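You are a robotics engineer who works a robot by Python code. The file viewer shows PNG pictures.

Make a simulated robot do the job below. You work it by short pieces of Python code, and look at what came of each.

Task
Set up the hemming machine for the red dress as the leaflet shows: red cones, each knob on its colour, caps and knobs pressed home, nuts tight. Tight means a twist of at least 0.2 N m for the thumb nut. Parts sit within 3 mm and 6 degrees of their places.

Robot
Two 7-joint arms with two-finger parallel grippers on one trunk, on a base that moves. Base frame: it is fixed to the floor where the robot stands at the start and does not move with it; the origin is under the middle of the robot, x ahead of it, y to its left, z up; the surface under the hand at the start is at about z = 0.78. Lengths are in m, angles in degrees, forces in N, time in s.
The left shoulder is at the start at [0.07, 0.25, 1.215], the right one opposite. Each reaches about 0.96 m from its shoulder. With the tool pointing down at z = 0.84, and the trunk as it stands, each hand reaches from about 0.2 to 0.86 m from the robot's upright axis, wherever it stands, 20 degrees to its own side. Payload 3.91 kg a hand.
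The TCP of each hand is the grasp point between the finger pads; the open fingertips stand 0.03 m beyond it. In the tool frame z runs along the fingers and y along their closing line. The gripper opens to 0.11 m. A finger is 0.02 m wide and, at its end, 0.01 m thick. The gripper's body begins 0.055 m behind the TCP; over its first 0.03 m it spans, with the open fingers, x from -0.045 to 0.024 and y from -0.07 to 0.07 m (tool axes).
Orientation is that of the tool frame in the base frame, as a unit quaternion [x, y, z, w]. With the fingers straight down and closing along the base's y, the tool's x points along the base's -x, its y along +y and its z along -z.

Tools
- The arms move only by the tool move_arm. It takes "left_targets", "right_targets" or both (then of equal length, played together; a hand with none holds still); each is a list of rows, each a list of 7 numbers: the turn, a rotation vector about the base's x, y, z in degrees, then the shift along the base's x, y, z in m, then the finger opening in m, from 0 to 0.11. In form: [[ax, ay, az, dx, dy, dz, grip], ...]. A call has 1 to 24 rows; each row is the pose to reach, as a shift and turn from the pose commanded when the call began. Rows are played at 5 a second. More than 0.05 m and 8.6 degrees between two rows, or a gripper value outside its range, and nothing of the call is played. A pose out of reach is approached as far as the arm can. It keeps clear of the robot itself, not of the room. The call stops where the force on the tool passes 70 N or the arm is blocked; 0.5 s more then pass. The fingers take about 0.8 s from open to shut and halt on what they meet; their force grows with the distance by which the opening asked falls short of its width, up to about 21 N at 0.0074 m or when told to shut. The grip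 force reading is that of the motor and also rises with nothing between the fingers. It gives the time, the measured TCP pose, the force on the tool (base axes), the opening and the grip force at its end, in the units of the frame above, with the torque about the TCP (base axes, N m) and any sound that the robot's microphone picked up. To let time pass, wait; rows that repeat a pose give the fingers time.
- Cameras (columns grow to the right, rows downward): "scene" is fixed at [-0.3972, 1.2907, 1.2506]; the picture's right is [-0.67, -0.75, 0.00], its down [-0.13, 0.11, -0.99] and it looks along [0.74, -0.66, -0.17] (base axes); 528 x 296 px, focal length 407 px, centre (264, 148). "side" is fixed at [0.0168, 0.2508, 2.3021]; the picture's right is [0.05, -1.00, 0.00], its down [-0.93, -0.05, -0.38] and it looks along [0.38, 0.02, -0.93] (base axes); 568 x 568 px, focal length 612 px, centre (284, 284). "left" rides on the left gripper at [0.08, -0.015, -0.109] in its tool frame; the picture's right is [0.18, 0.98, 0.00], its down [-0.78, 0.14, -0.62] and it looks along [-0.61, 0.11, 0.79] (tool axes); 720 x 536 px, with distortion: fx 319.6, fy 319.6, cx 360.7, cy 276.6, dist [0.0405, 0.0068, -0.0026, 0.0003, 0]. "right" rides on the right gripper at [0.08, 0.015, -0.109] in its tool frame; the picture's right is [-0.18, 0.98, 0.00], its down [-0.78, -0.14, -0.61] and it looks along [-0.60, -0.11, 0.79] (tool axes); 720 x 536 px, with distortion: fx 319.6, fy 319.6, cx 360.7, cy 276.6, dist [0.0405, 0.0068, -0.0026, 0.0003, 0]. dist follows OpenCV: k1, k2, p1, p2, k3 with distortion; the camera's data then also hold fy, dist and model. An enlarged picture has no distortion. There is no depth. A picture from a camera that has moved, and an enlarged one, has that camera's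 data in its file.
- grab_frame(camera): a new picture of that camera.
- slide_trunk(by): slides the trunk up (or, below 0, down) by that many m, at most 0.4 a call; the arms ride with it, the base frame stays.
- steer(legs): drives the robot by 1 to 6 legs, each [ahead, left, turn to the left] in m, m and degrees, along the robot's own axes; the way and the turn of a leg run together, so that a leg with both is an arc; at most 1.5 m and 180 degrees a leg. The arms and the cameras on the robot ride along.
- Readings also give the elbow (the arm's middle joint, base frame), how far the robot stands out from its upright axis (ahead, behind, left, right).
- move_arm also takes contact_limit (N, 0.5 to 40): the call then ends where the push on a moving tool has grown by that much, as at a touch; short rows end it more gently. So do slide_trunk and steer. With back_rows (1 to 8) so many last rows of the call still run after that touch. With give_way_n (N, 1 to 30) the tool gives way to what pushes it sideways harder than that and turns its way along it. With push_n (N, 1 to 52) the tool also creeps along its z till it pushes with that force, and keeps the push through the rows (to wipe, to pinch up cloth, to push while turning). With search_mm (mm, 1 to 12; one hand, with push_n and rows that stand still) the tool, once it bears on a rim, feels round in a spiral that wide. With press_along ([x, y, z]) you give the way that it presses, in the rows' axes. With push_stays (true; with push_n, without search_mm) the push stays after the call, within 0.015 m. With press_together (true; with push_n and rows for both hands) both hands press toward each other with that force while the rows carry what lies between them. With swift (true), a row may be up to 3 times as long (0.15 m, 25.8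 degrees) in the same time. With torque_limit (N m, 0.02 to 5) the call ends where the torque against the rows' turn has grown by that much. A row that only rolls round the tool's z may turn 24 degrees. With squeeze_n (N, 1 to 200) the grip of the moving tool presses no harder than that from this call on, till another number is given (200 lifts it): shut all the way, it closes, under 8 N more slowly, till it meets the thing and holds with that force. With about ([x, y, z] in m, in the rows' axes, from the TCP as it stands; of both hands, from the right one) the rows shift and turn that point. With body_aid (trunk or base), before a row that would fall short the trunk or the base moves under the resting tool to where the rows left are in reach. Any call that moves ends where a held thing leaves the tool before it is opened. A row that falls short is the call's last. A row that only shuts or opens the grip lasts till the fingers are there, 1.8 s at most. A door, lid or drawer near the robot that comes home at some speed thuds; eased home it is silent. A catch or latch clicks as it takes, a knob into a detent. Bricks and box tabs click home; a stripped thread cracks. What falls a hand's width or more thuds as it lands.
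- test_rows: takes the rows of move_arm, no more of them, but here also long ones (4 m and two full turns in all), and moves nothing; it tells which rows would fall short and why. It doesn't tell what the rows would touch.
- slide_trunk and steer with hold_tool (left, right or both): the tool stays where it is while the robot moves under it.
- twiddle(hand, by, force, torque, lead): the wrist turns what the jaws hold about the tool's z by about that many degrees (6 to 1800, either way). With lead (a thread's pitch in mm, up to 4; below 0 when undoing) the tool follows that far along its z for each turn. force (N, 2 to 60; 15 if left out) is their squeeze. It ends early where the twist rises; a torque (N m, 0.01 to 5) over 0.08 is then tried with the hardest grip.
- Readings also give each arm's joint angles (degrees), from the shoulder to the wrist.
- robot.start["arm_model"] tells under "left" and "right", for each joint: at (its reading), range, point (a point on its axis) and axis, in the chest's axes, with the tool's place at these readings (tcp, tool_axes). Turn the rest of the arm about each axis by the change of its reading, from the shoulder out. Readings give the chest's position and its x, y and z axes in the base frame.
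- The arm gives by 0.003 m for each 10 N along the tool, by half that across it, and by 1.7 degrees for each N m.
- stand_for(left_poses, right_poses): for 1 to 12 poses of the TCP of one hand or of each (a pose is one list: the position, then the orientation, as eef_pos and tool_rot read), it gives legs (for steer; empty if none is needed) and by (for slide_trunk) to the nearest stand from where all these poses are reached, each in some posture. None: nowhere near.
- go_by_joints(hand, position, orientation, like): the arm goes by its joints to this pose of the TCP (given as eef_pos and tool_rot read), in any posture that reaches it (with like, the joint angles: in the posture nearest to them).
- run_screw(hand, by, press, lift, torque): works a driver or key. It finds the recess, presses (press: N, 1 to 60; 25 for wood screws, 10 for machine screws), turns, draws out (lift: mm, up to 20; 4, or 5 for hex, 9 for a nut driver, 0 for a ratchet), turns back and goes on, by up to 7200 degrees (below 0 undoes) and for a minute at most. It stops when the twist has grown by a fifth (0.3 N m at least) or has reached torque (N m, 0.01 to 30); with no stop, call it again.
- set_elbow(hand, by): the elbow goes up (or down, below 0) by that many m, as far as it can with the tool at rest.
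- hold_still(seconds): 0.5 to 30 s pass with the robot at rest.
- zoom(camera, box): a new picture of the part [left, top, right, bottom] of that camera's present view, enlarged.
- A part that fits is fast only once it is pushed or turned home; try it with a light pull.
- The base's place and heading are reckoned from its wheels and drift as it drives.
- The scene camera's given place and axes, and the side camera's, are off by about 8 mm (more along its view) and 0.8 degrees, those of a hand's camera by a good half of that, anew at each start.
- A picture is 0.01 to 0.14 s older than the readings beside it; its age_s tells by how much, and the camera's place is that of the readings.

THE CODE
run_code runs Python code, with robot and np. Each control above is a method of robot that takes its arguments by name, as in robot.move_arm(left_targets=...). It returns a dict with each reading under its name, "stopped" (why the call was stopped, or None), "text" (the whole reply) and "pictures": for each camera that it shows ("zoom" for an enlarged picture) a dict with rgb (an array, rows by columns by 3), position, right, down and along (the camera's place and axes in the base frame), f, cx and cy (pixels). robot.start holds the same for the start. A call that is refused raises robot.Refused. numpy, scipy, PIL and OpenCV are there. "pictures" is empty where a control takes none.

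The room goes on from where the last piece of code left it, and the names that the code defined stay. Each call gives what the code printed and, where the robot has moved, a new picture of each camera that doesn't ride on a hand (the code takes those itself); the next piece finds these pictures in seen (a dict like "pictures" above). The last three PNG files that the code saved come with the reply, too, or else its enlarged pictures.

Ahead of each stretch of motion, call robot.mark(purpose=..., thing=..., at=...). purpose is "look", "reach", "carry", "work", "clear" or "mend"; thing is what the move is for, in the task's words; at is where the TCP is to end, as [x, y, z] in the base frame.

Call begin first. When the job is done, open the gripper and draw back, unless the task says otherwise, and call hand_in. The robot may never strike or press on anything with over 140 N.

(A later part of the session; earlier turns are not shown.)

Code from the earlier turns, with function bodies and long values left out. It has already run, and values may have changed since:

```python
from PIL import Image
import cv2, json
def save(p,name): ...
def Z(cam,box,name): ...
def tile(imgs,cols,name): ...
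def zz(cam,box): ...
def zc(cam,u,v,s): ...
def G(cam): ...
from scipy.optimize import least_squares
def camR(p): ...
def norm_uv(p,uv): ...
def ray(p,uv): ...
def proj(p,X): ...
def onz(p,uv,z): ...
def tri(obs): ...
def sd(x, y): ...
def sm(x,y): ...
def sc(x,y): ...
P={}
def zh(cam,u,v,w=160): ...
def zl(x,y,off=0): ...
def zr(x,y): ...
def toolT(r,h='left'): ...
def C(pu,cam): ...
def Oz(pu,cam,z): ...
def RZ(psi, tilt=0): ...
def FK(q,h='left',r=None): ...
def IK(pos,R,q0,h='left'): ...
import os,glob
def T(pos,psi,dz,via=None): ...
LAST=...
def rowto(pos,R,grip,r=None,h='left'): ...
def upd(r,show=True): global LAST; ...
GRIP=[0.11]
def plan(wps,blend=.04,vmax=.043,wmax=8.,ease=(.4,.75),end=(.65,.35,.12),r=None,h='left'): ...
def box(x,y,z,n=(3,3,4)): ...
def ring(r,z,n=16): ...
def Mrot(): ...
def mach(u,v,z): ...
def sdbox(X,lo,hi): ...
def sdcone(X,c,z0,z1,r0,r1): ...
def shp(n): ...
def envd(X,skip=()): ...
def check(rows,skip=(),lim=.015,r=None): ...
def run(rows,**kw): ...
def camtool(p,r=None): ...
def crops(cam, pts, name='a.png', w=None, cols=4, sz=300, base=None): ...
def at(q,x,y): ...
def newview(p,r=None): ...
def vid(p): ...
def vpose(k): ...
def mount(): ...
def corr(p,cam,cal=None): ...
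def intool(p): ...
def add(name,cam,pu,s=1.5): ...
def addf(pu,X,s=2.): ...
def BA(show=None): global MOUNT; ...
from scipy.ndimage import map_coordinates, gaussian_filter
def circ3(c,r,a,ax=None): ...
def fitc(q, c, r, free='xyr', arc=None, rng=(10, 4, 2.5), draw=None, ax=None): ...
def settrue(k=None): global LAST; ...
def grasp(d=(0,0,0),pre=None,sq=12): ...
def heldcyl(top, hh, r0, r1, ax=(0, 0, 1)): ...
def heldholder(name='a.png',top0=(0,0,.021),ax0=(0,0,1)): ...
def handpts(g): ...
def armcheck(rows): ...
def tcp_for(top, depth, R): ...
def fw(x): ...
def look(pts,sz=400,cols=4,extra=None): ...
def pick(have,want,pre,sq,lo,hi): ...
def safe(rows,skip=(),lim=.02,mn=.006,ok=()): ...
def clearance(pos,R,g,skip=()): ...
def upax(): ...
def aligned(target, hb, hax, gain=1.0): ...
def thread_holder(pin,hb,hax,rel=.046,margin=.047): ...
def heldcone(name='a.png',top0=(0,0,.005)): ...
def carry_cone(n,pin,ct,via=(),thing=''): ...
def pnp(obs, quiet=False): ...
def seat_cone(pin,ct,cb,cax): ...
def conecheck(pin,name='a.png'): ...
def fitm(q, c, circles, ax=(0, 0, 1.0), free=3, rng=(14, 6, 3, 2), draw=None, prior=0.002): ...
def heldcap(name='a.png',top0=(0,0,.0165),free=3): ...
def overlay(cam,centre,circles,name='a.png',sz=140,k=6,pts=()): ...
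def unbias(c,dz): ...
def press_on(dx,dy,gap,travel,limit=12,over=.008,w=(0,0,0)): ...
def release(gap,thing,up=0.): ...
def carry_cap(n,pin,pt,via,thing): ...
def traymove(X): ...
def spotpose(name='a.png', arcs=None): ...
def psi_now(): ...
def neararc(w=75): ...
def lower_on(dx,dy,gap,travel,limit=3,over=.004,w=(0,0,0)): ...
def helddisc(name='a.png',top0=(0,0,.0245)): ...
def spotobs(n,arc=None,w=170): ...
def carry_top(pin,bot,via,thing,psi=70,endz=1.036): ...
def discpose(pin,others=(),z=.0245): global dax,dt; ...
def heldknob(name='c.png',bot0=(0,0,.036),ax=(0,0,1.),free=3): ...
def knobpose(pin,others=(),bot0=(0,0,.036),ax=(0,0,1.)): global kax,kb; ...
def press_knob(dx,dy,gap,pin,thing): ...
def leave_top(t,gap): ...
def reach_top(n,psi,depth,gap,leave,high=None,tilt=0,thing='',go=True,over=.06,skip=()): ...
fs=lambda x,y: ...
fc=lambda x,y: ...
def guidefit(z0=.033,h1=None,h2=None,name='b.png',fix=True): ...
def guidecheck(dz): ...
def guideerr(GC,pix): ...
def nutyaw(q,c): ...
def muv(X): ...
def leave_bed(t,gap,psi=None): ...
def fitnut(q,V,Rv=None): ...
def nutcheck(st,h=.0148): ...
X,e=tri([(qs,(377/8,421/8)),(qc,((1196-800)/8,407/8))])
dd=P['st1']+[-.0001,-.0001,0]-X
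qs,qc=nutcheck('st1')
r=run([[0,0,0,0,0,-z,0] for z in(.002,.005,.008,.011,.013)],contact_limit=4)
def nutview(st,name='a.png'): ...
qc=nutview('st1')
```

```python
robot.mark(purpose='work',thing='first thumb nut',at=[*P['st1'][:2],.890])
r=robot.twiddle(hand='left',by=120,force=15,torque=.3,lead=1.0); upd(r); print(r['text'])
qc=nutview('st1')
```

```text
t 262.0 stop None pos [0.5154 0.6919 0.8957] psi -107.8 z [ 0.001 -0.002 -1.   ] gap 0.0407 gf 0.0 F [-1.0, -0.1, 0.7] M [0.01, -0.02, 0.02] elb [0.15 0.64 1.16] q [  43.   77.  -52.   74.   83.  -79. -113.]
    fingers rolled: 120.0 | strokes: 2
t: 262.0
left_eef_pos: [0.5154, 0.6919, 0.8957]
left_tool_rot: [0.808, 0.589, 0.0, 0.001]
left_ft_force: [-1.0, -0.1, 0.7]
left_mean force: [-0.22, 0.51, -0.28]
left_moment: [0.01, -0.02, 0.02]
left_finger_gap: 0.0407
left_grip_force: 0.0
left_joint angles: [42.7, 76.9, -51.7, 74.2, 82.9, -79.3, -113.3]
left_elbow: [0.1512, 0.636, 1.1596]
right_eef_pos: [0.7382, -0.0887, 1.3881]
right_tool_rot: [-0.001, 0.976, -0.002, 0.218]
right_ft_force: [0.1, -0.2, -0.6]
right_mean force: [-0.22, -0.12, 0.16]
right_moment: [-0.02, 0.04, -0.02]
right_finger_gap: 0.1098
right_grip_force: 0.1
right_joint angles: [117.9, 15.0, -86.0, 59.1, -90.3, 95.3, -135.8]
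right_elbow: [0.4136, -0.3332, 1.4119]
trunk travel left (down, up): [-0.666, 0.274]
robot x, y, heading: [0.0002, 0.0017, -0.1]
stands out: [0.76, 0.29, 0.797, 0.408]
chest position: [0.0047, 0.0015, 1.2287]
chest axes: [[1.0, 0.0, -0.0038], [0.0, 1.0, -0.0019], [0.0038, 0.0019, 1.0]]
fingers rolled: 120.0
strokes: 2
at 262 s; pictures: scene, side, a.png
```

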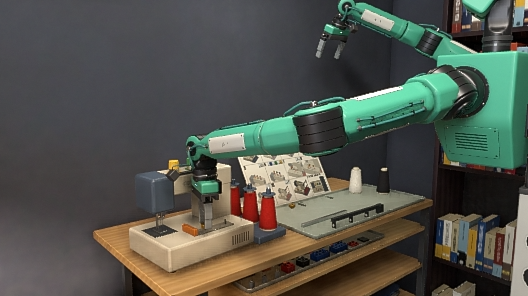

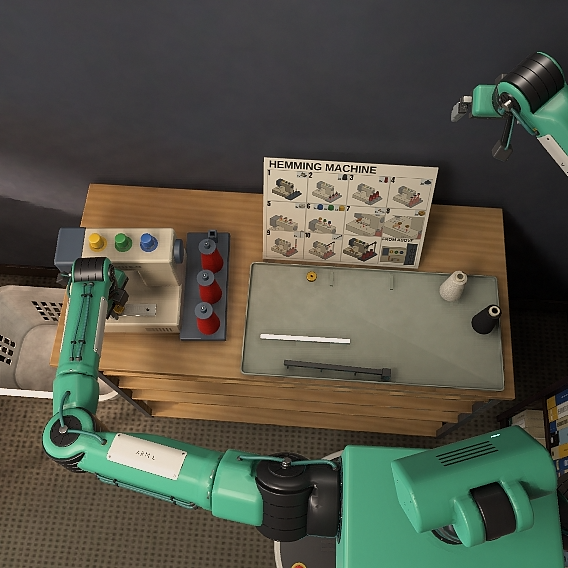

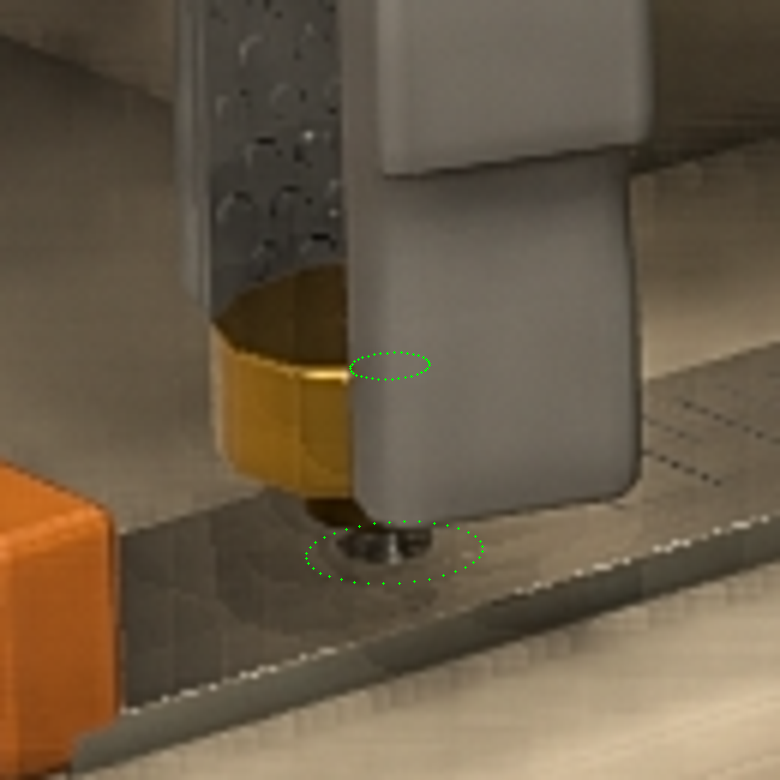

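```python
save(zz('side',[70,235,165,330]),'a.png'); save(zz('scene',[140,140,260,240]),'b.png')
p=G('left'); save(p,'c.png')
```

```text
at 262 s; pictures: a.png, b.png, c.png
```

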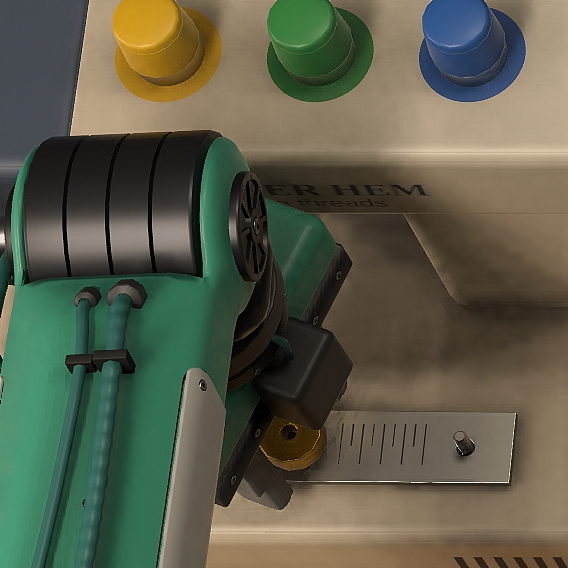

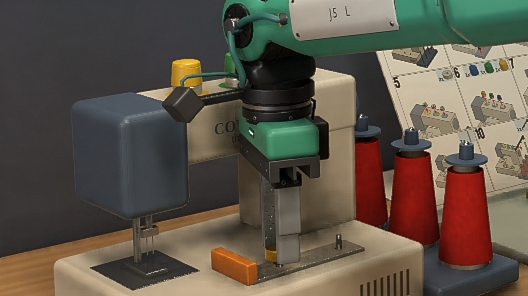

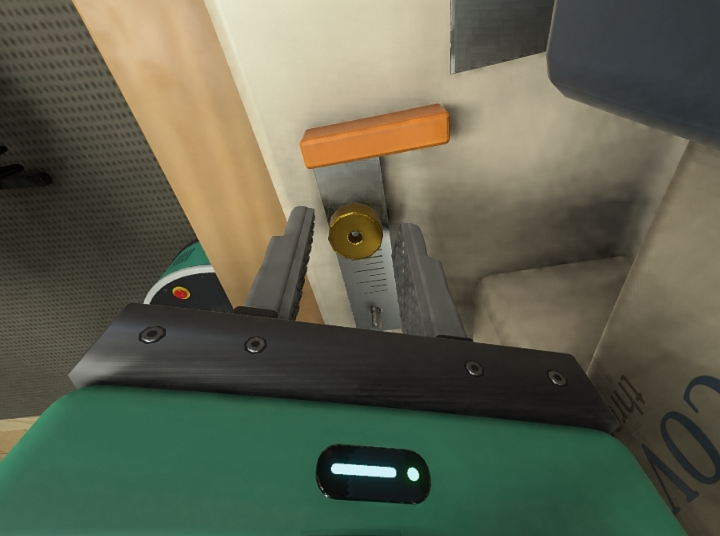

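```python
NP=zh('left',353,232,120); save(NP,'c.png')
q=intool(NP); d=NP['rgb'].copy()
print(fitc(q,np.array([.0,0,.0236]),.0131,free='xyz',rng=(25,10,4),draw=d))
print(fitc(q,np.array([.0,0,.0236]),.0039,free='xy',rng=(14,6,3),draw=d))
Image.fromarray(d).save('c.png')
```

```text
(array([0.0001, 0.0003, 0.0256, 0.0131]), 1.17, 110)
(array([0.0013, 0.0001, 0.0236, 0.0039]), 0.96, 110)
at 262 s; pictures: c.png
```

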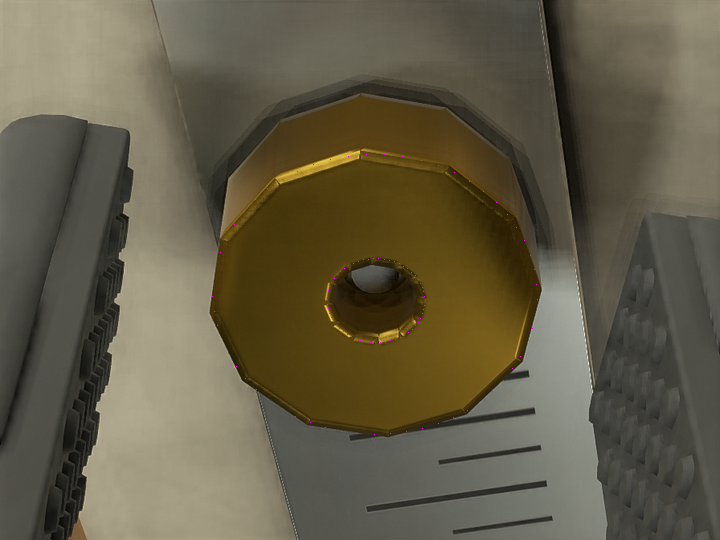

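```python
V=[(361,149),(449,163),(516,215),(542,289),(523,361),(466,413),(389,437),(310,424),(243,381),(209,312),(219,238),(276,178)]
print(fitnut(q,V,.0133))
def roll(total,step,dz=0,grip=0,first=(),last=()):
    # turn about the base's z (+ = anticlockwise from above) with eased ends
    n=int(np.ceil((abs(total)-sum(first)-sum(last))/step)); st=np.r_[first,np.full(n,(abs(total)-sum(first)-sum(last))/n),last]
    u=np.cumsum(st)/abs(total); return [[0,0,total*k,0,0,dz*k,grip] for k in u]
rows=roll(210,16,-.002,.033,first=(8,),last=(10,4))
r=run(rows,torque_limit=.25)
NP=zh('left',353,232,120); save(NP,'c.png'); save(zz('side',[70,235,165,330]),'a.png')
```

```text
(array([0.0013, 0.0001, 0.0237, 0.0059]), np.float64(0.13366443678184498))
t 265.4 stop None pos [0.5137 0.692  0.8945] psi 102.3 z [-0.007 -0.005 -1.   ] gap 0.0326 gf 0.1 F [-0.1, -0.5, -0.2] M [0.0, 0.0, -0.02] elb [0.15 0.63 1.15] q [ 37.  75. -43.  74.  80. -81.  96.]
    left joints allow a turn about the tool's z of: [260.0, -70.0]
at 265 s; pictures: scene, side, c.png, a.png
```

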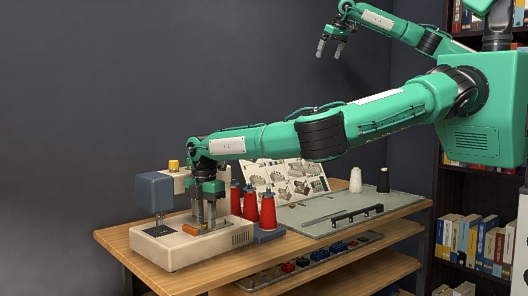

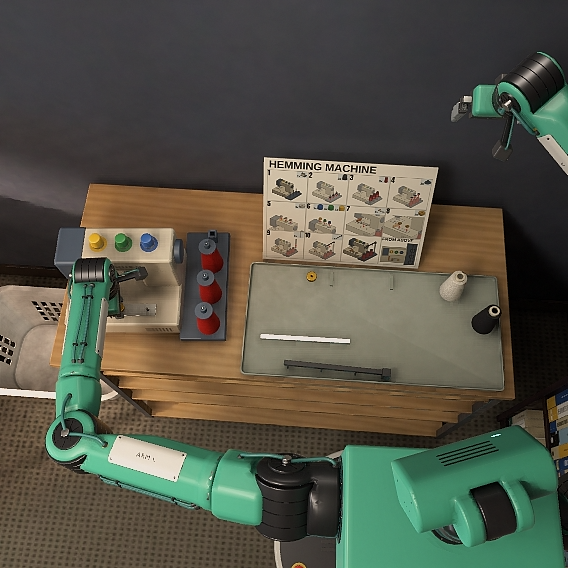

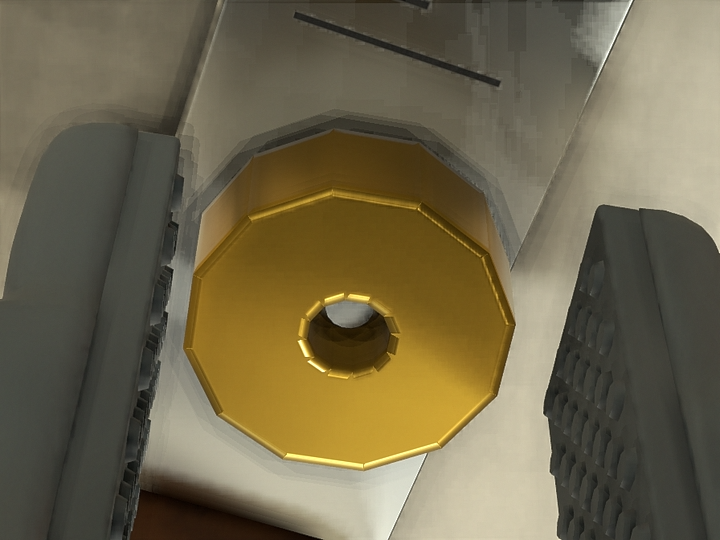

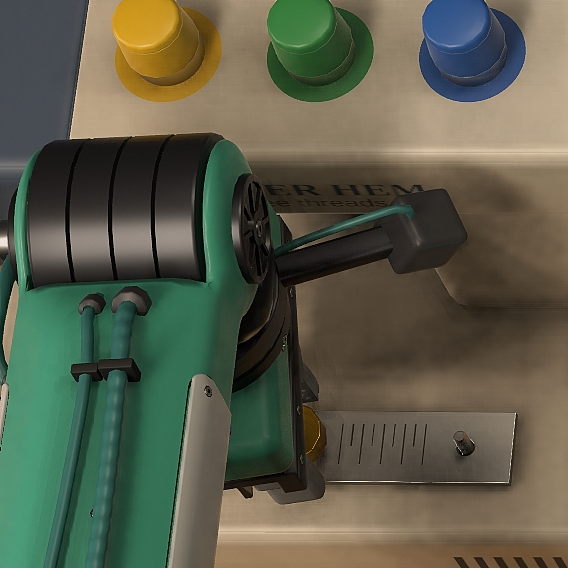

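```python
def polypts(x,Rv=.0133):
    out=[];nr=[]
    for k in range(12):
        a0,a1=np.radians(15+30*k)+x[3],np.radians(45+30*k)+x[3]
        A=np.array([np.cos(a0),np.sin(a0),0])*Rv; B=np.array([np.cos(a1),np.sin(a1),0])*Rv
        for s in np.linspace(.15,.85,6): out.append(x[:3]+A+(B-A)*s); nr.append(B-A)
    return np.array(out),np.array(nr)
def nutin(x0=(0,0,.022,0),name='c.png'):
    NP=zh('left',353,235,130); q=intool(NP); rgb=NP['rgb'].astype(float)
    # brass mask for a first guess, then the edges
    im=np.log(gaussian_filter(rgb,(.8,.8,0))+12); x=np.array(x0,float)
    m=(rgb[...,0]>1.12*rgb[...,1])&(rgb[...,1]>1.9*rgb[...,2]); m=cv2.morphologyEx(m.astype(np.uint8),cv2.MORPH_CLOSE,np.ones((9,9),np.uint8))
    n,lab,stt,_=cv2.connectedComponentsWithStats(m); j=1+stt[1:,4].argmax(); l,t_,w,h=stt[j,:4]
    c=onz(q,(l+w/2,t_+h-w*.43),x[2]); x[:2]=c[:2]
    for R_ in(16,8,4,2.5):
        X,T=polypts(x); uv=proj(q,X); tg=proj(q,X+T*.01)-uv; nr=np.stack([tg[:,1],-tg[:,0]],1); nr/=np.linalg.norm(nr,axis=1)[:,None]
        s=np.arange(-R_,R_+.01,.25); S=uv[:,None]+s[None,:,None]*nr[:,None]
        pr=np.stack([map_coordinates(im[...,k],[S[...,1]-.5,S[...,0]-.5],order=1,mode='nearest') for k in range(3)],-1)
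        jj=np.linalg.norm(np.gradient(pr,axis=1),axis=2).argmax(1); E=S[np.arange(len(uv)),jj]; ok=(jj>0)&(jj<len(s)-1)
        so=least_squares(lambda v:np.r_[((proj(q,polypts(v)[0])-E)*nr).sum(1)[ok],(v[2]-x0[2])/.0005],x,loss='cauchy',f_scale=.8,x_scale=[1e-4]*3+[1e-2]); x=so.x
    d=NP['rgb'].copy()
    for u,v in proj(q,polypts(x)[0]): cv2.circle(d,(int(u),int(v)),1,(255,0,255),-1)
    Image.fromarray(d).save(name)
    for f in glob.glob('*_zoom.png'): os.remove(f)
    print('nut in tool mm',(x[:3]*1000).round(1),'yaw %.1f'%np.degrees(x[3]),'res %.2f'%np.median(np.abs(so.fun)),ok.sum()); return x
x=nutin()
```

```text
nut in tool mm [-1.3 -1.6 21.9] yaw 0.5 res 0.28 62
at 265 s; pictures: c.png
```

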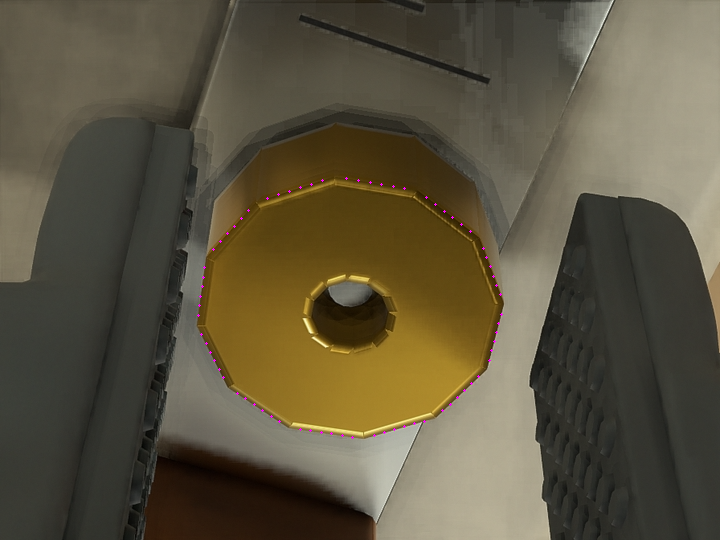

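```python
def stroke(deg=210,shift=(0,0,0),grip=.021,lim=.15,step=22,lead=.001):
    sh=np.array(shift,float); rows=[]
    if np.linalg.norm(sh)>0: rows.append([0,0,0,*sh,GRIP[0]])
    rows.append([0,0,0,*sh,grip])
    for v in roll(-deg,step,-lead*deg/360,grip,first=(10,),last=(10,4)): v[3:6]=list(np.array(v[3:6])+sh); rows.append(v)
    return run(rows,torque_limit=lim)
def back(deg=210,gap=.033,step=23,shift=(0,0,0)):
    rows=[[0,0,0,0,0,0,gap]]+roll(deg,step,0,gap,first=(12,),last=(11,4))
    for i,v in enumerate(rows): v[3:6]=list(np.array(shift)*i/(len(rows)-1))
    return run(rows)
r=stroke(210,(.0009,.0014,0))
x=nutin(); qc=nutview('st1')
```

```text
t 268.8 stop None pos [0.5151 0.6938 0.8927] psi -108.0 z [ 0.002  0.001 -1.   ] gap 0.0258 gf 12.5 F [2.5, 2.6, -0.8] M [0.03, -0.01, 0.05] elb [0.15 0.63 1.16] q [  41.   76.  -50.   74.   82.  -79. -114.]
    left joints allow a turn about the tool's z of: [50.0, -280.0]
nut in tool mm [-0.8  0.  21.5] yaw -0.1 res 0.24 61
at 269 s; pictures: scene, side, c.png, a.png
```

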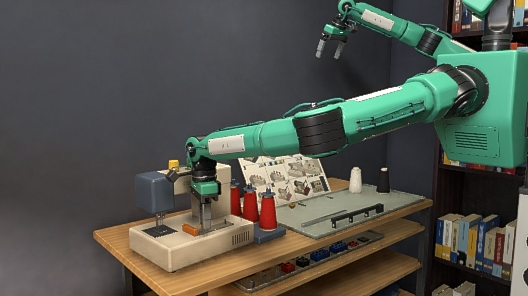

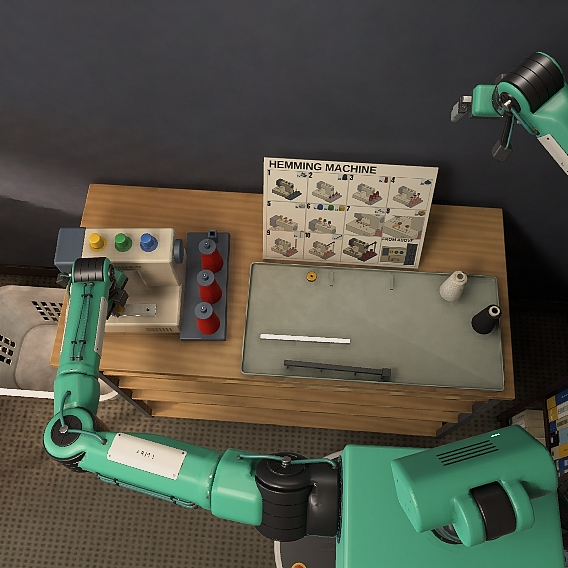

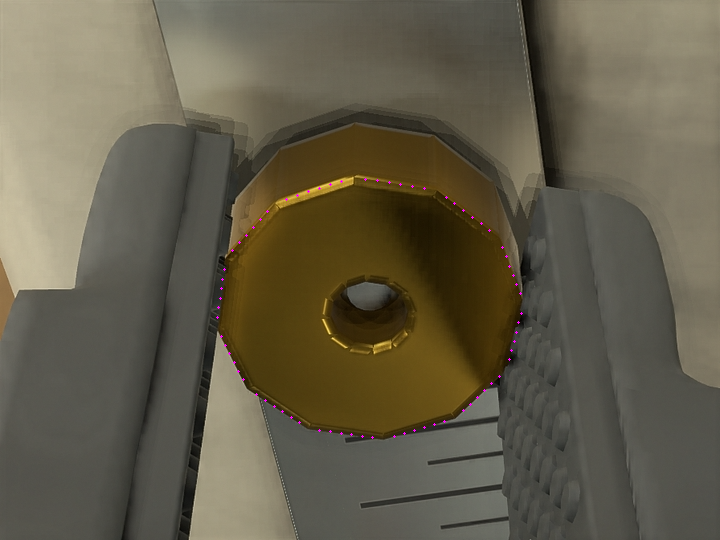

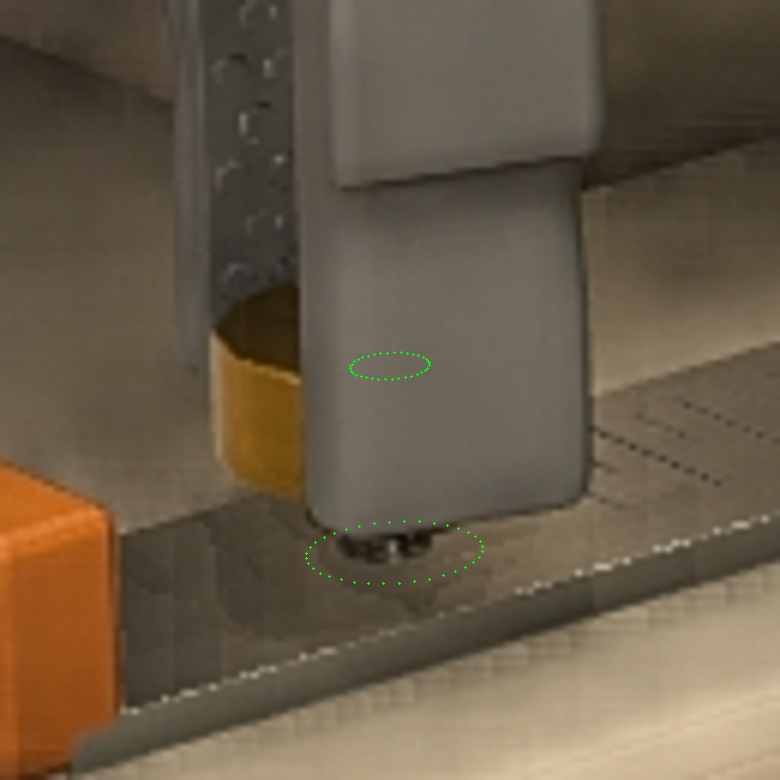

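```python
H=[qc['rgb'].copy()]
r=back(); x=nutin(); r=stroke(); qc=nutview('st1'); H.append(qc['rgb'].copy())
def hcmp(H,name='b.png',box=(25,35,75,105),k=10):
    ims=[np.array(Image.fromarray(h).crop(box).resize(((box[2]-box[0])*k,(box[3]-box[1])*k),Image.BICUBIC)) for h in H]
    for im in ims:
        for y in range(0,im.shape[0],50): cv2.line(im,(0,y),(25,y),(0,255,0),1)
    tile(ims,len(ims),name)
hcmp(H)
```

```text
t 271.8 stop None pos [0.5151 0.6931 0.8913] psi 102.3 z [-0.003  0.003 -1.   ] gap 0.0327 gf 0.1 F [-0.5, -0.7, -0.3] M [-0.02, -0.02, -0.04] elb [0.15 0.63 1.15] q [ 37.  75. -44.  74.  80. -81.  96.]
    left joints allow a turn about the tool's z of: [260.0, -70.0]
nut in tool mm [-0.2  0.5 21.5] yaw -0.6 res 0.43 64
t 275.0 stop None pos [0.5164 0.6929 0.8923] psi -108.0 z [-0.003 -0.007 -1.   ] gap 0.0257 gf 12.2 F [-3.2, -0.7, -0.2] M [0.02, -0.03, 0.04] elb [0.15 0.63 1.15] q [  39.   76.  -47.   73.   81.  -80. -114.]
    left joints allow a turn about the tool's z of: [50.0, -280.0]
at 275 s; pictures: scene, side, c.png, a.png, b.png
```

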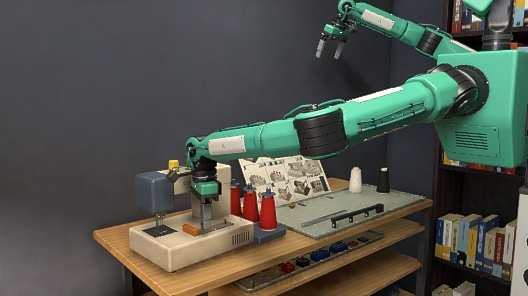

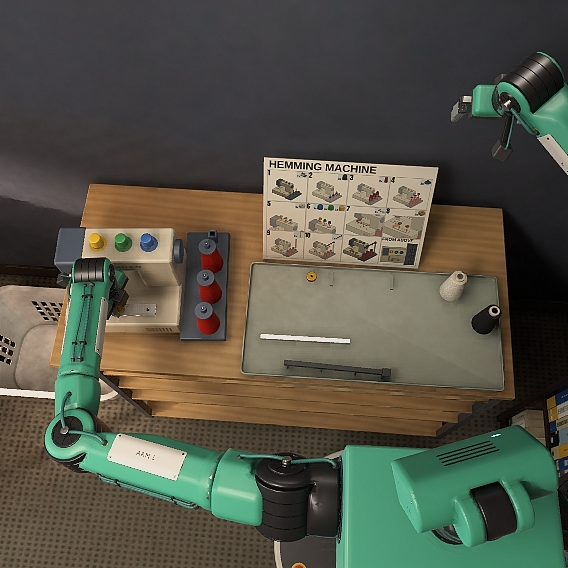

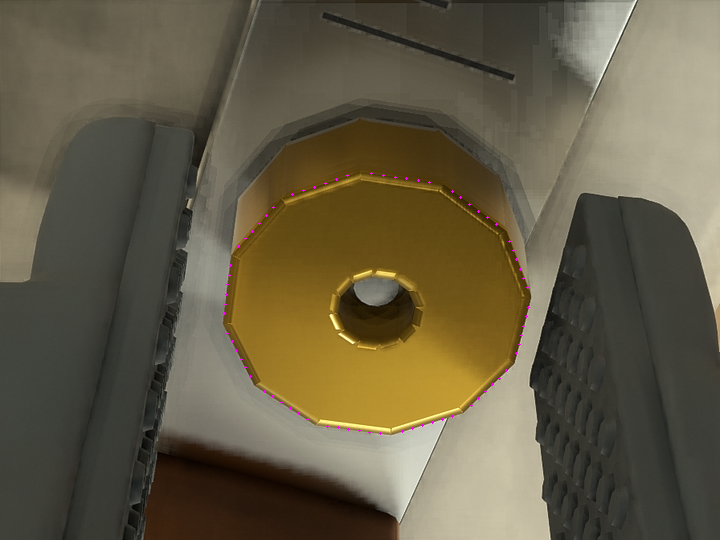

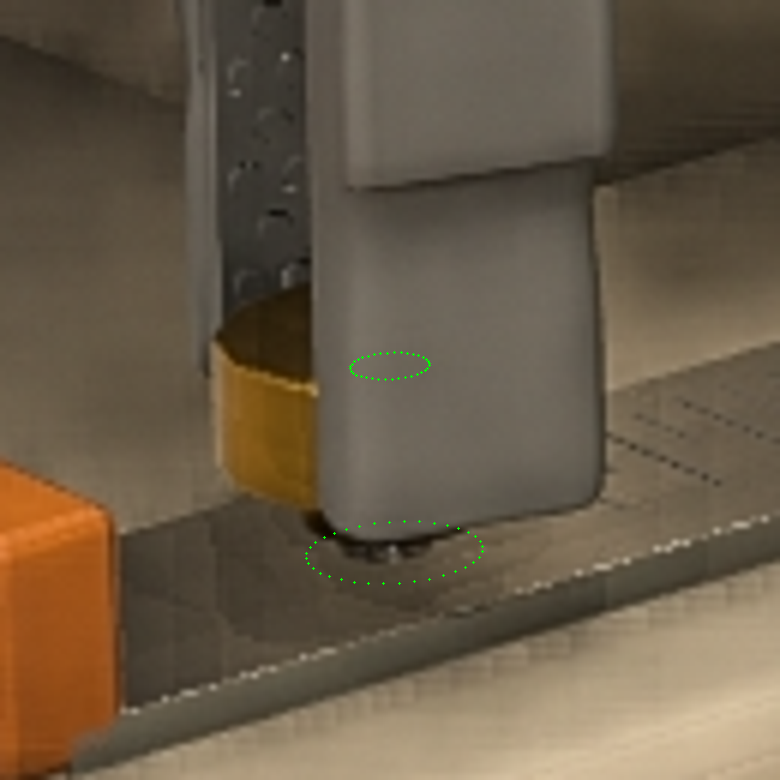

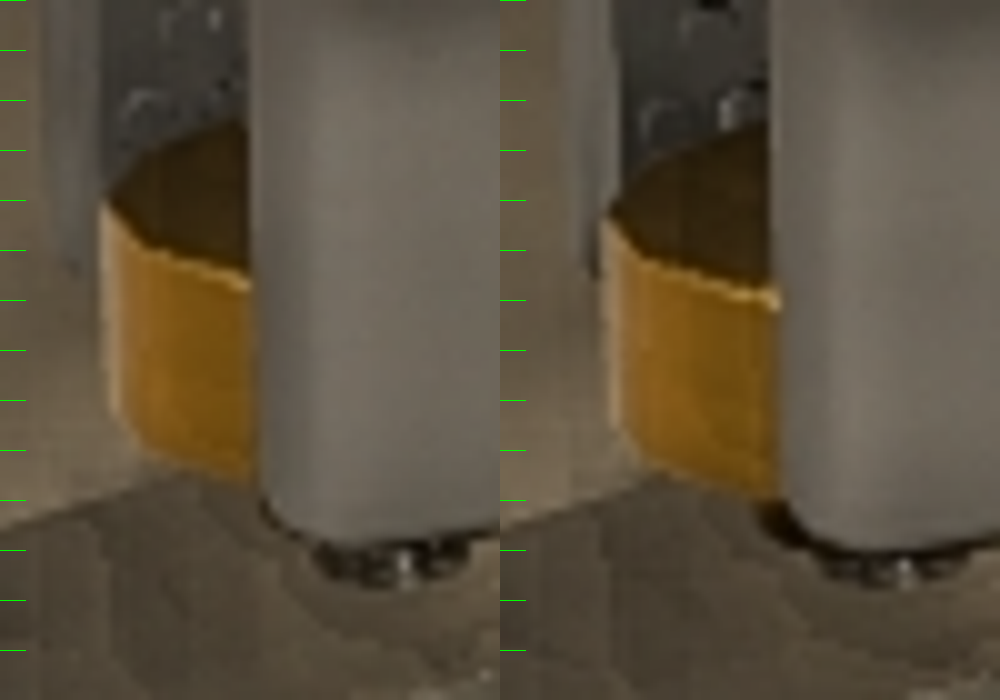

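```python
for i in range(4):
    r=back(); x=nutin()
    t,M=toolT(LAST); off=M@np.r_[x[:2],0]; assert np.linalg.norm(off)<.003
    r=stroke(); qc=nutview('st1'); H.append(qc['rgb'].copy())
    if r['stopped']: break
hcmp(H[1:],k=7)
```

```text
t 278.0 stop None pos [0.5169 0.6937 0.8929] psi 102.4 z [-0.005 -0.006 -1.   ] gap 0.0328 gf 0.2 F [0.1, 0.3, 0.4] M [-0.02, 0.02, 0.05] elb [0.15 0.63 1.15] q [ 36.  75. -42.  73.  80. -82.  96.]
    left joints allow a turn about the tool's z of: [260.0, -70.0]
nut in tool mm [-0.2  0.3 21.8] yaw -0.3 res 0.42 66
t 281.2 stop None pos [0.5155 0.6938 0.8914] psi -107.8 z [-0.    -0.003 -1.   ] gap 0.0257 gf 12.4 F [-0.7, -1.4, 1.5] M [-0.06, 0.08, 0.04] elb [0.15 0.64 1.15] q [  40.   76.  -49.   74.   82.  -80. -114.]
    left joints allow a turn about the tool's z of: [50.0, -280.0]
t 284.2 stop None pos [0.5172 0.6941 0.8912] psi 102.2 z [-0.007 -0.005 -1.   ] gap 0.0327 gf 0.0 F [0.6, 0.9, 0.4] M [-0.01, -0.01, 0.02] elb [0.16 0.63 1.14] q [ 37.  75. -44.  73.  80. -81.  96.]
    left joints allow a turn about the tool's z of: [260.0, -70.0]
nut in tool mm [ 0.2  0.5 21.8] yaw -0.5 res 0.23 58
t 287.5 stop None pos [0.5155 0.6929 0.8922] psi -108.2 z [-0.001  0.002 -1.   ] gap 0.0256 gf 12.4 F [-4.2, -0.8, -0.1] M [-0.12, 0.12, -0.01] elb [0.15 0.64 1.15] q [  40.   76.  -48.   74.   81.  -80. -114.]
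    left joints allow a turn about the tool's z of: [50.0, -280.0]
t 290.9 stop None pos [0.5169 0.6938 0.892 ] psi 101.9 z [-0.005 -0.003 -1.   ] gap 0.0327 gf 0.0 F [0.8, -0.4, 0.0] M [0.0, 0.02, 0.0] elb [0.15 0.63 1.14] q [ 36.  74. -42.  73.  79. -82.  95.]
    left joints allow a turn about the tool's z of: [260.0, -70.0]
nut in tool mm [ 0.8  1.2 21.8] yaw -0.4 res 0.16 60
t 294.0 stop None pos [0.5142 0.6923 0.8908] psi -107.8 z [ 0.  0. -1.] gap 0.0259 gf 12.5 F [-3.5, 0.0, 1.4] M [-0.04, 0.04, 0.03] elb [0.15 0.63 1.15] q [  38.   76.  -46.   74.   81.  -80. -114.]
    left joints allow a turn about the tool's z of: [50.0, -280.0]
t 297.1 stop None pos [0.5162 0.695  0.8916] psi 102.1 z [-0.005 -0.006 -1.   ] gap 0.0326 gf 0.0 F [-0.2, 0.7, 0.9] M [0.03, 0.0, 0.01] elb [0.15 0.63 1.14] q [ 34.  74. -40.  73.  79. -82.  95.]
    left joints allow a turn about the tool's z of: [260.0, -70.0]
nut in tool mm [ 0.4  0.4 22. ] yaw 0.1 res 0.26 58
t 300.3 stop None pos [0.5153 0.6929 0.8907] psi -107.8 z [-0.001  0.002 -1.   ] gap 0.0258 gf 13.2 F [-2.4, -1.5, 1.7] M [0.02, -0.01, 0.01] elb [0.15 0.63 1.15] q [  38.   75.  -46.   73.   81.  -80. -114.]
    left joints allow a turn about the tool's z of: [50.0, -280.0]
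at 300 s; pictures: scene, side, c.png, a.png, b.png
```

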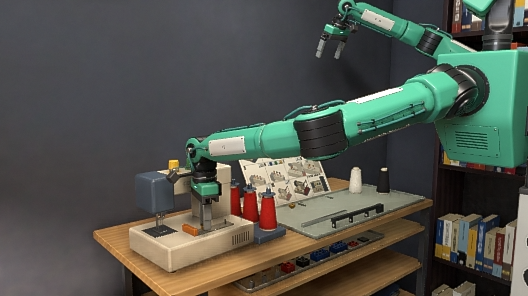

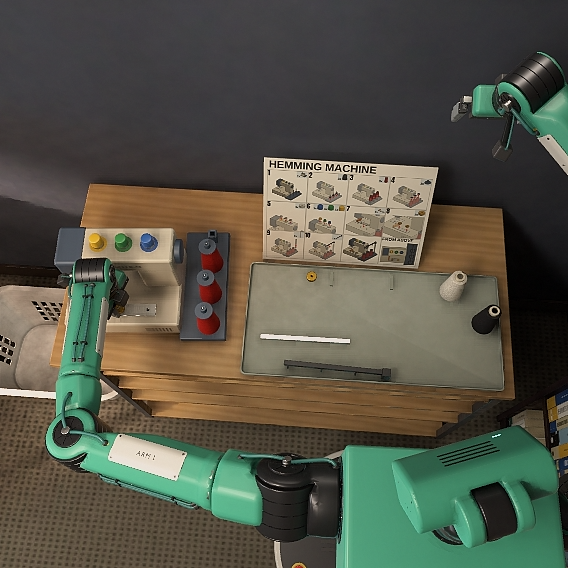

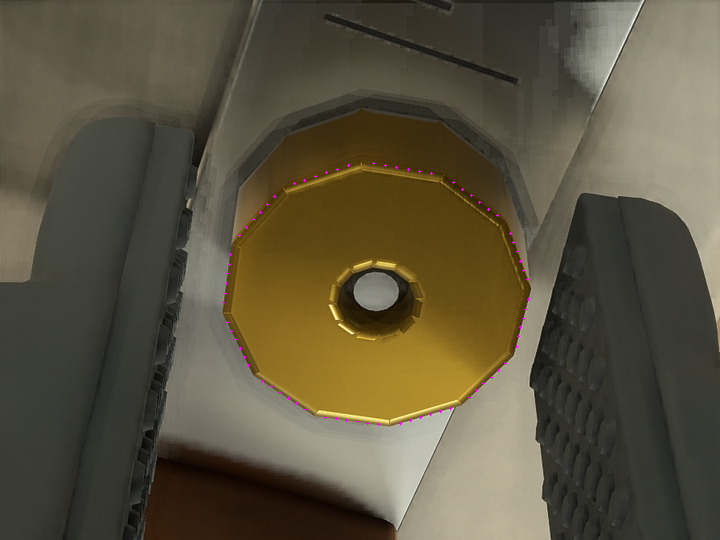

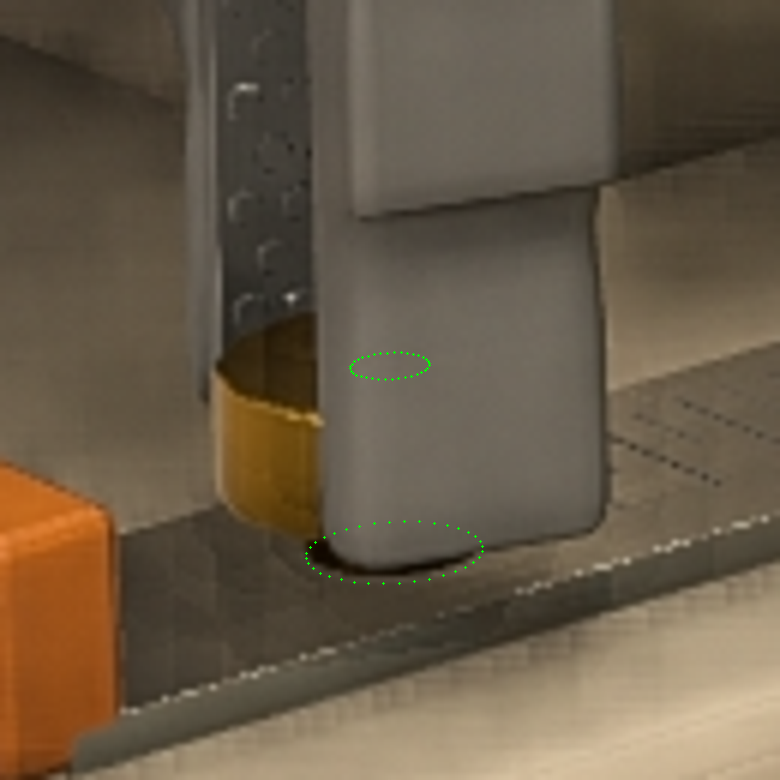

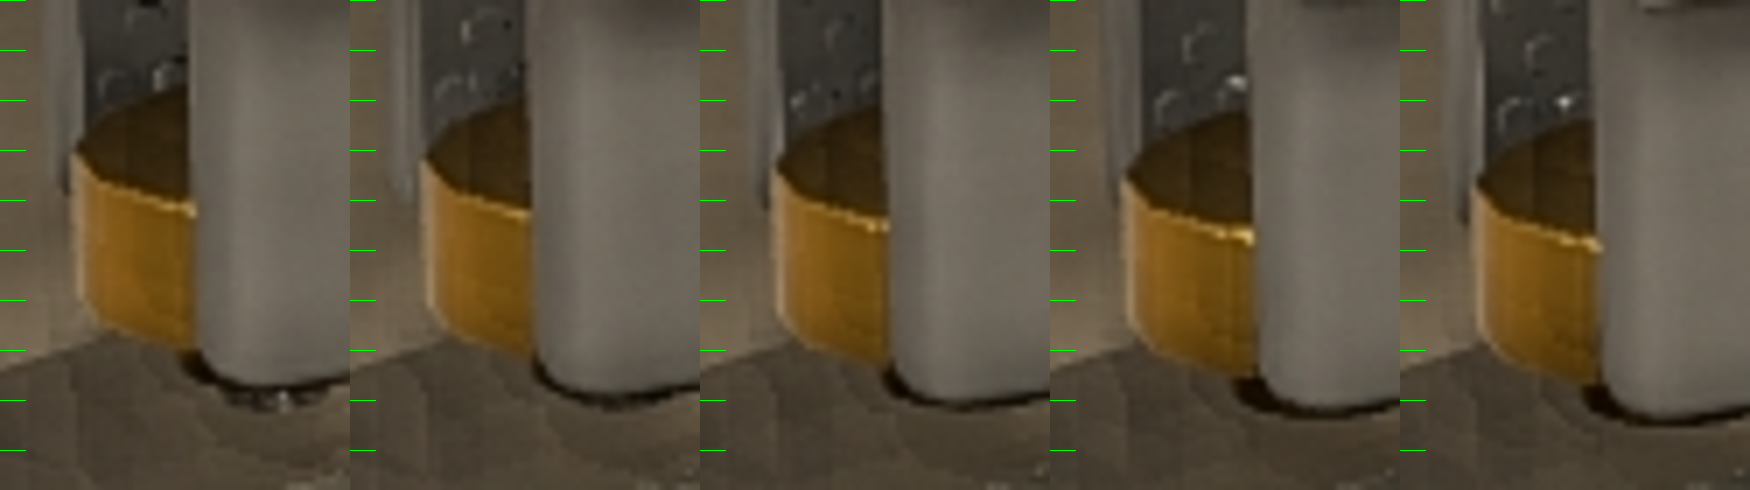

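```python
r=back(); x=nutin()
r=stroke(step=14); qc=nutview('st1'); H.append(qc['rgb'].copy()); x=nutin()
```

```text
t 303.3 stop None pos [0.5167 0.6932 0.8899] psi 102.1 z [-0.007 -0.002 -1.   ] gap 0.0327 gf 0.0 F [0.4, -0.3, 0.1] M [0.02, -0.01, 0.01] elb [0.15 0.63 1.14] q [ 35.  74. -41.  73.  79. -82.  96.]
    left joints allow a turn about the tool's z of: [260.0, -70.0]
nut in tool mm [ 1.   0.7 21.5] yaw -0.4 res 0.25 55
t 306.4 stop stopped in row 8 (left hand): the torque grew by the amount asked; the commanded pose is now the measured one pos [0.5169 0.6929 0.89  ] psi 27.2 z [-0.009  0.002 -1.   ] gap 0.0254 gf 12.5 F [-1.2, -1.0, 0.6] M [-0.07, -0.01, -0.06] elb [0.16 0.63 1.15] q [ 37.  75. -44.  73.  80. -81.  21.]
    left joints allow a turn about the tool's z of: [190.0, -150.0] | stopped in row 8 (left hand): the torque grew by the amount asked; the commanded pose is now the measured one
nut in tool mm [-1.4  0.2 24.3] yaw -0.6 res 0.65 70
at 306 s; pictures: scene, side, a.png, c.png
```

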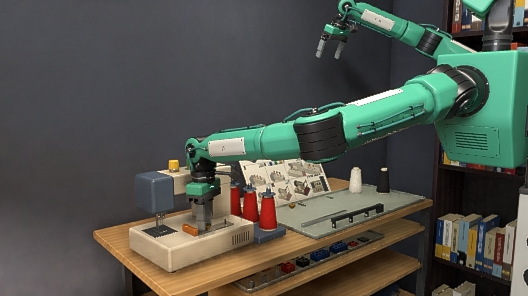

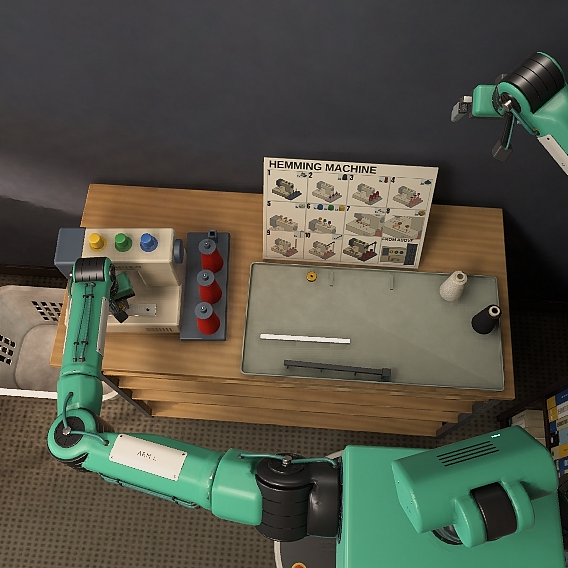

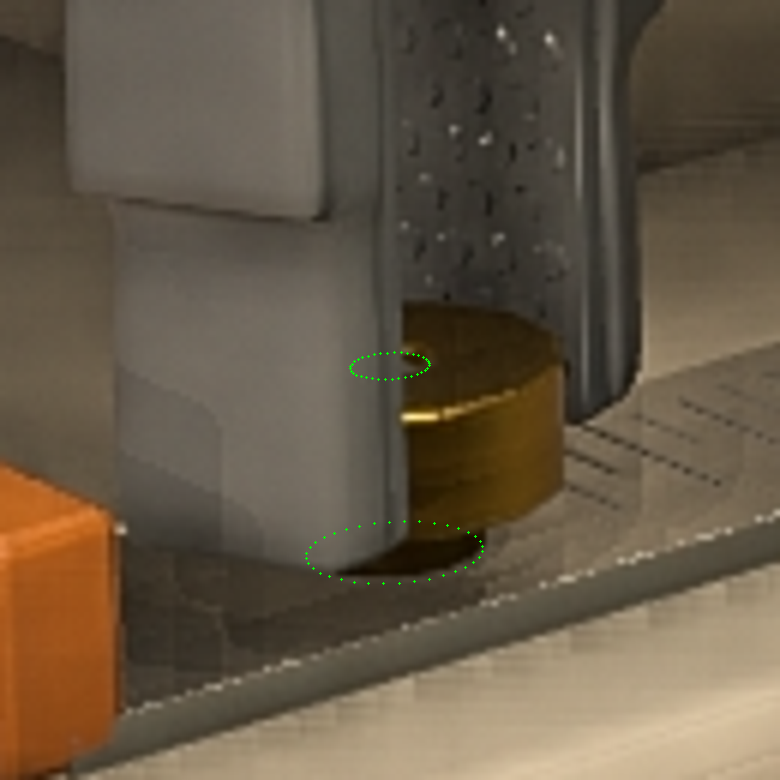

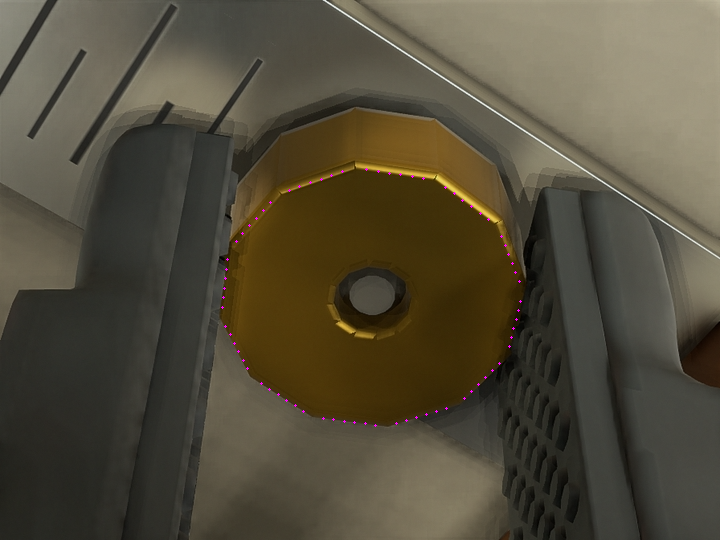

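```python
rows=[[0,0,0,0,0,0,0]]+[[0,0,-2.5*k,0,0,0,0] for k in range(1,23)]
r=run(rows,torque_limit=.32,squeeze_n=200); print(r['text'][:600]); x=nutin(); qc=nutview('st1')
```

```text
t 312.4 stop None pos [0.5153 0.6928 0.89  ] psi -27.2 z [ 0.002  0.001 -1.   ] gap 0.0254 gf 21.0 F [0.7, -3.4, 0.4] M [-0.15, 0.14, 0.18] elb [0.15 0.63 1.15] q [ 37.  75. -45.  74.  80. -80. -33.]
    left joints allow a turn about the tool's z of: [130.0, -200.0]
t: 312.4
left_eef_pos: [0.5153, 0.6928, 0.89]
left_tool_rot: [0.235, 0.972, 0.001, 0.001]
left_ft_force: [0.7, -3.4, 0.4]
left_moment: [-0.15, 0.14, 0.18]
left_finger_gap: 0.0254
left_grip_force: 21.0
left_joint angles: [37.1, 75.2, -44.6, 73.5, 80.2, -80.2, -33.1]
left_elbow: [0.1501, 0.6324, 1.1451]
right_eef_pos: [0.7382, -0.089, 1.3881]
right_tool_rot: [0.0, 0.976, -0.002, 0.218]
right_ft_force: [0.8, 0.1, 0.1]
right_moment: [0.02, 0.02, 0.02]
right_finger_gap: 0.1098
right_grip_force: 0.0
right_joint angles: [117.8, 15.0, -86.1, 59.4, -90.4, 95.2, -135.7]
right_elbow: [0.4154, -0.3342, 1.
nut in tool mm [-1.   0.3 24.1] yaw -2.4 res 0.50 62
at 312 s; pictures: scene, side, c.png, a.png
```

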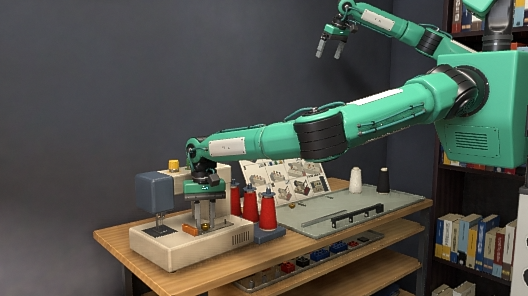

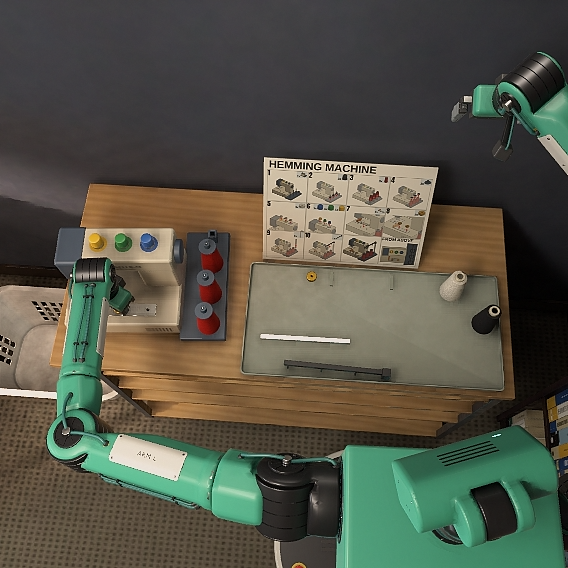

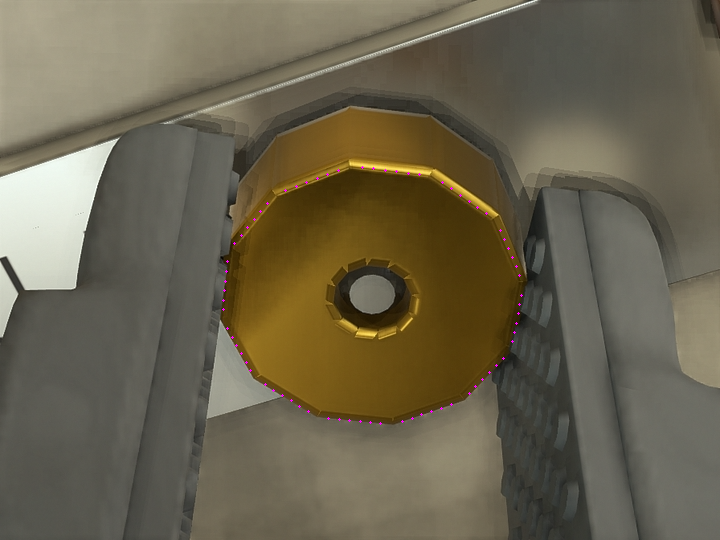

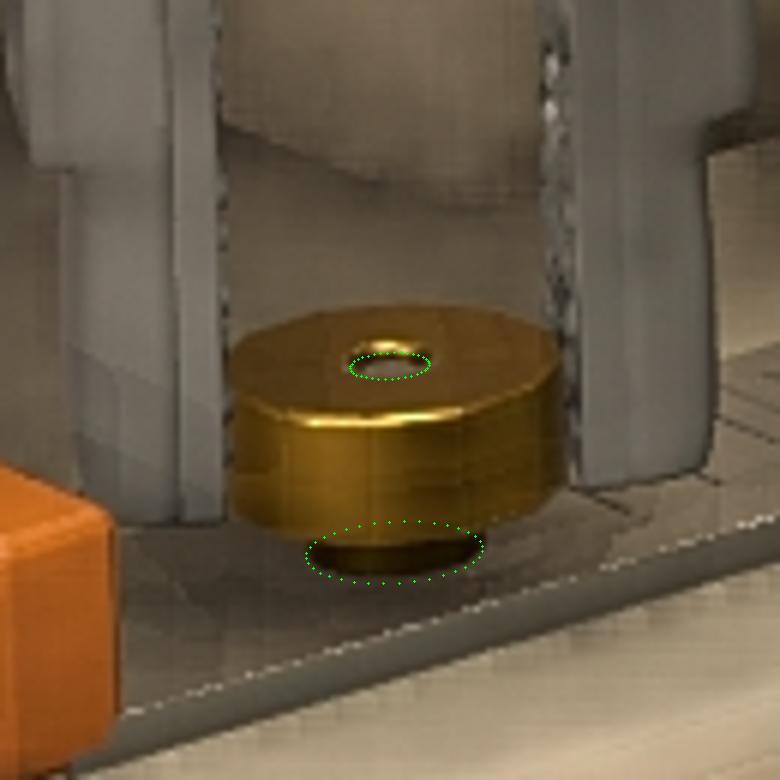

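```python
rows=[[0,0,-2.5*k,0,0,0,0] for k in range(1,13)]
r=run(rows,torque_limit=.14); x=nutin(); qc=nutview('st1')
```

```text
t 316.2 stop None pos [0.5149 0.6925 0.8899] psi -57.1 z [ 0.006 -0.001 -1.   ] gap 0.0261 gf 21.0 F [-2.7, -4.6, 0.5] M [-0.13, 0.12, 0.14] elb [0.15 0.63 1.15] q [ 37.  75. -45.  74.  80. -80. -63.]
    left joints allow a turn about the tool's z of: [100.0, -230.0]
nut in tool mm [ 1.5 -0.  20.8] yaw 11.5 res 0.46 66
at 316 s; pictures: scene, side, c.png, a.png
```

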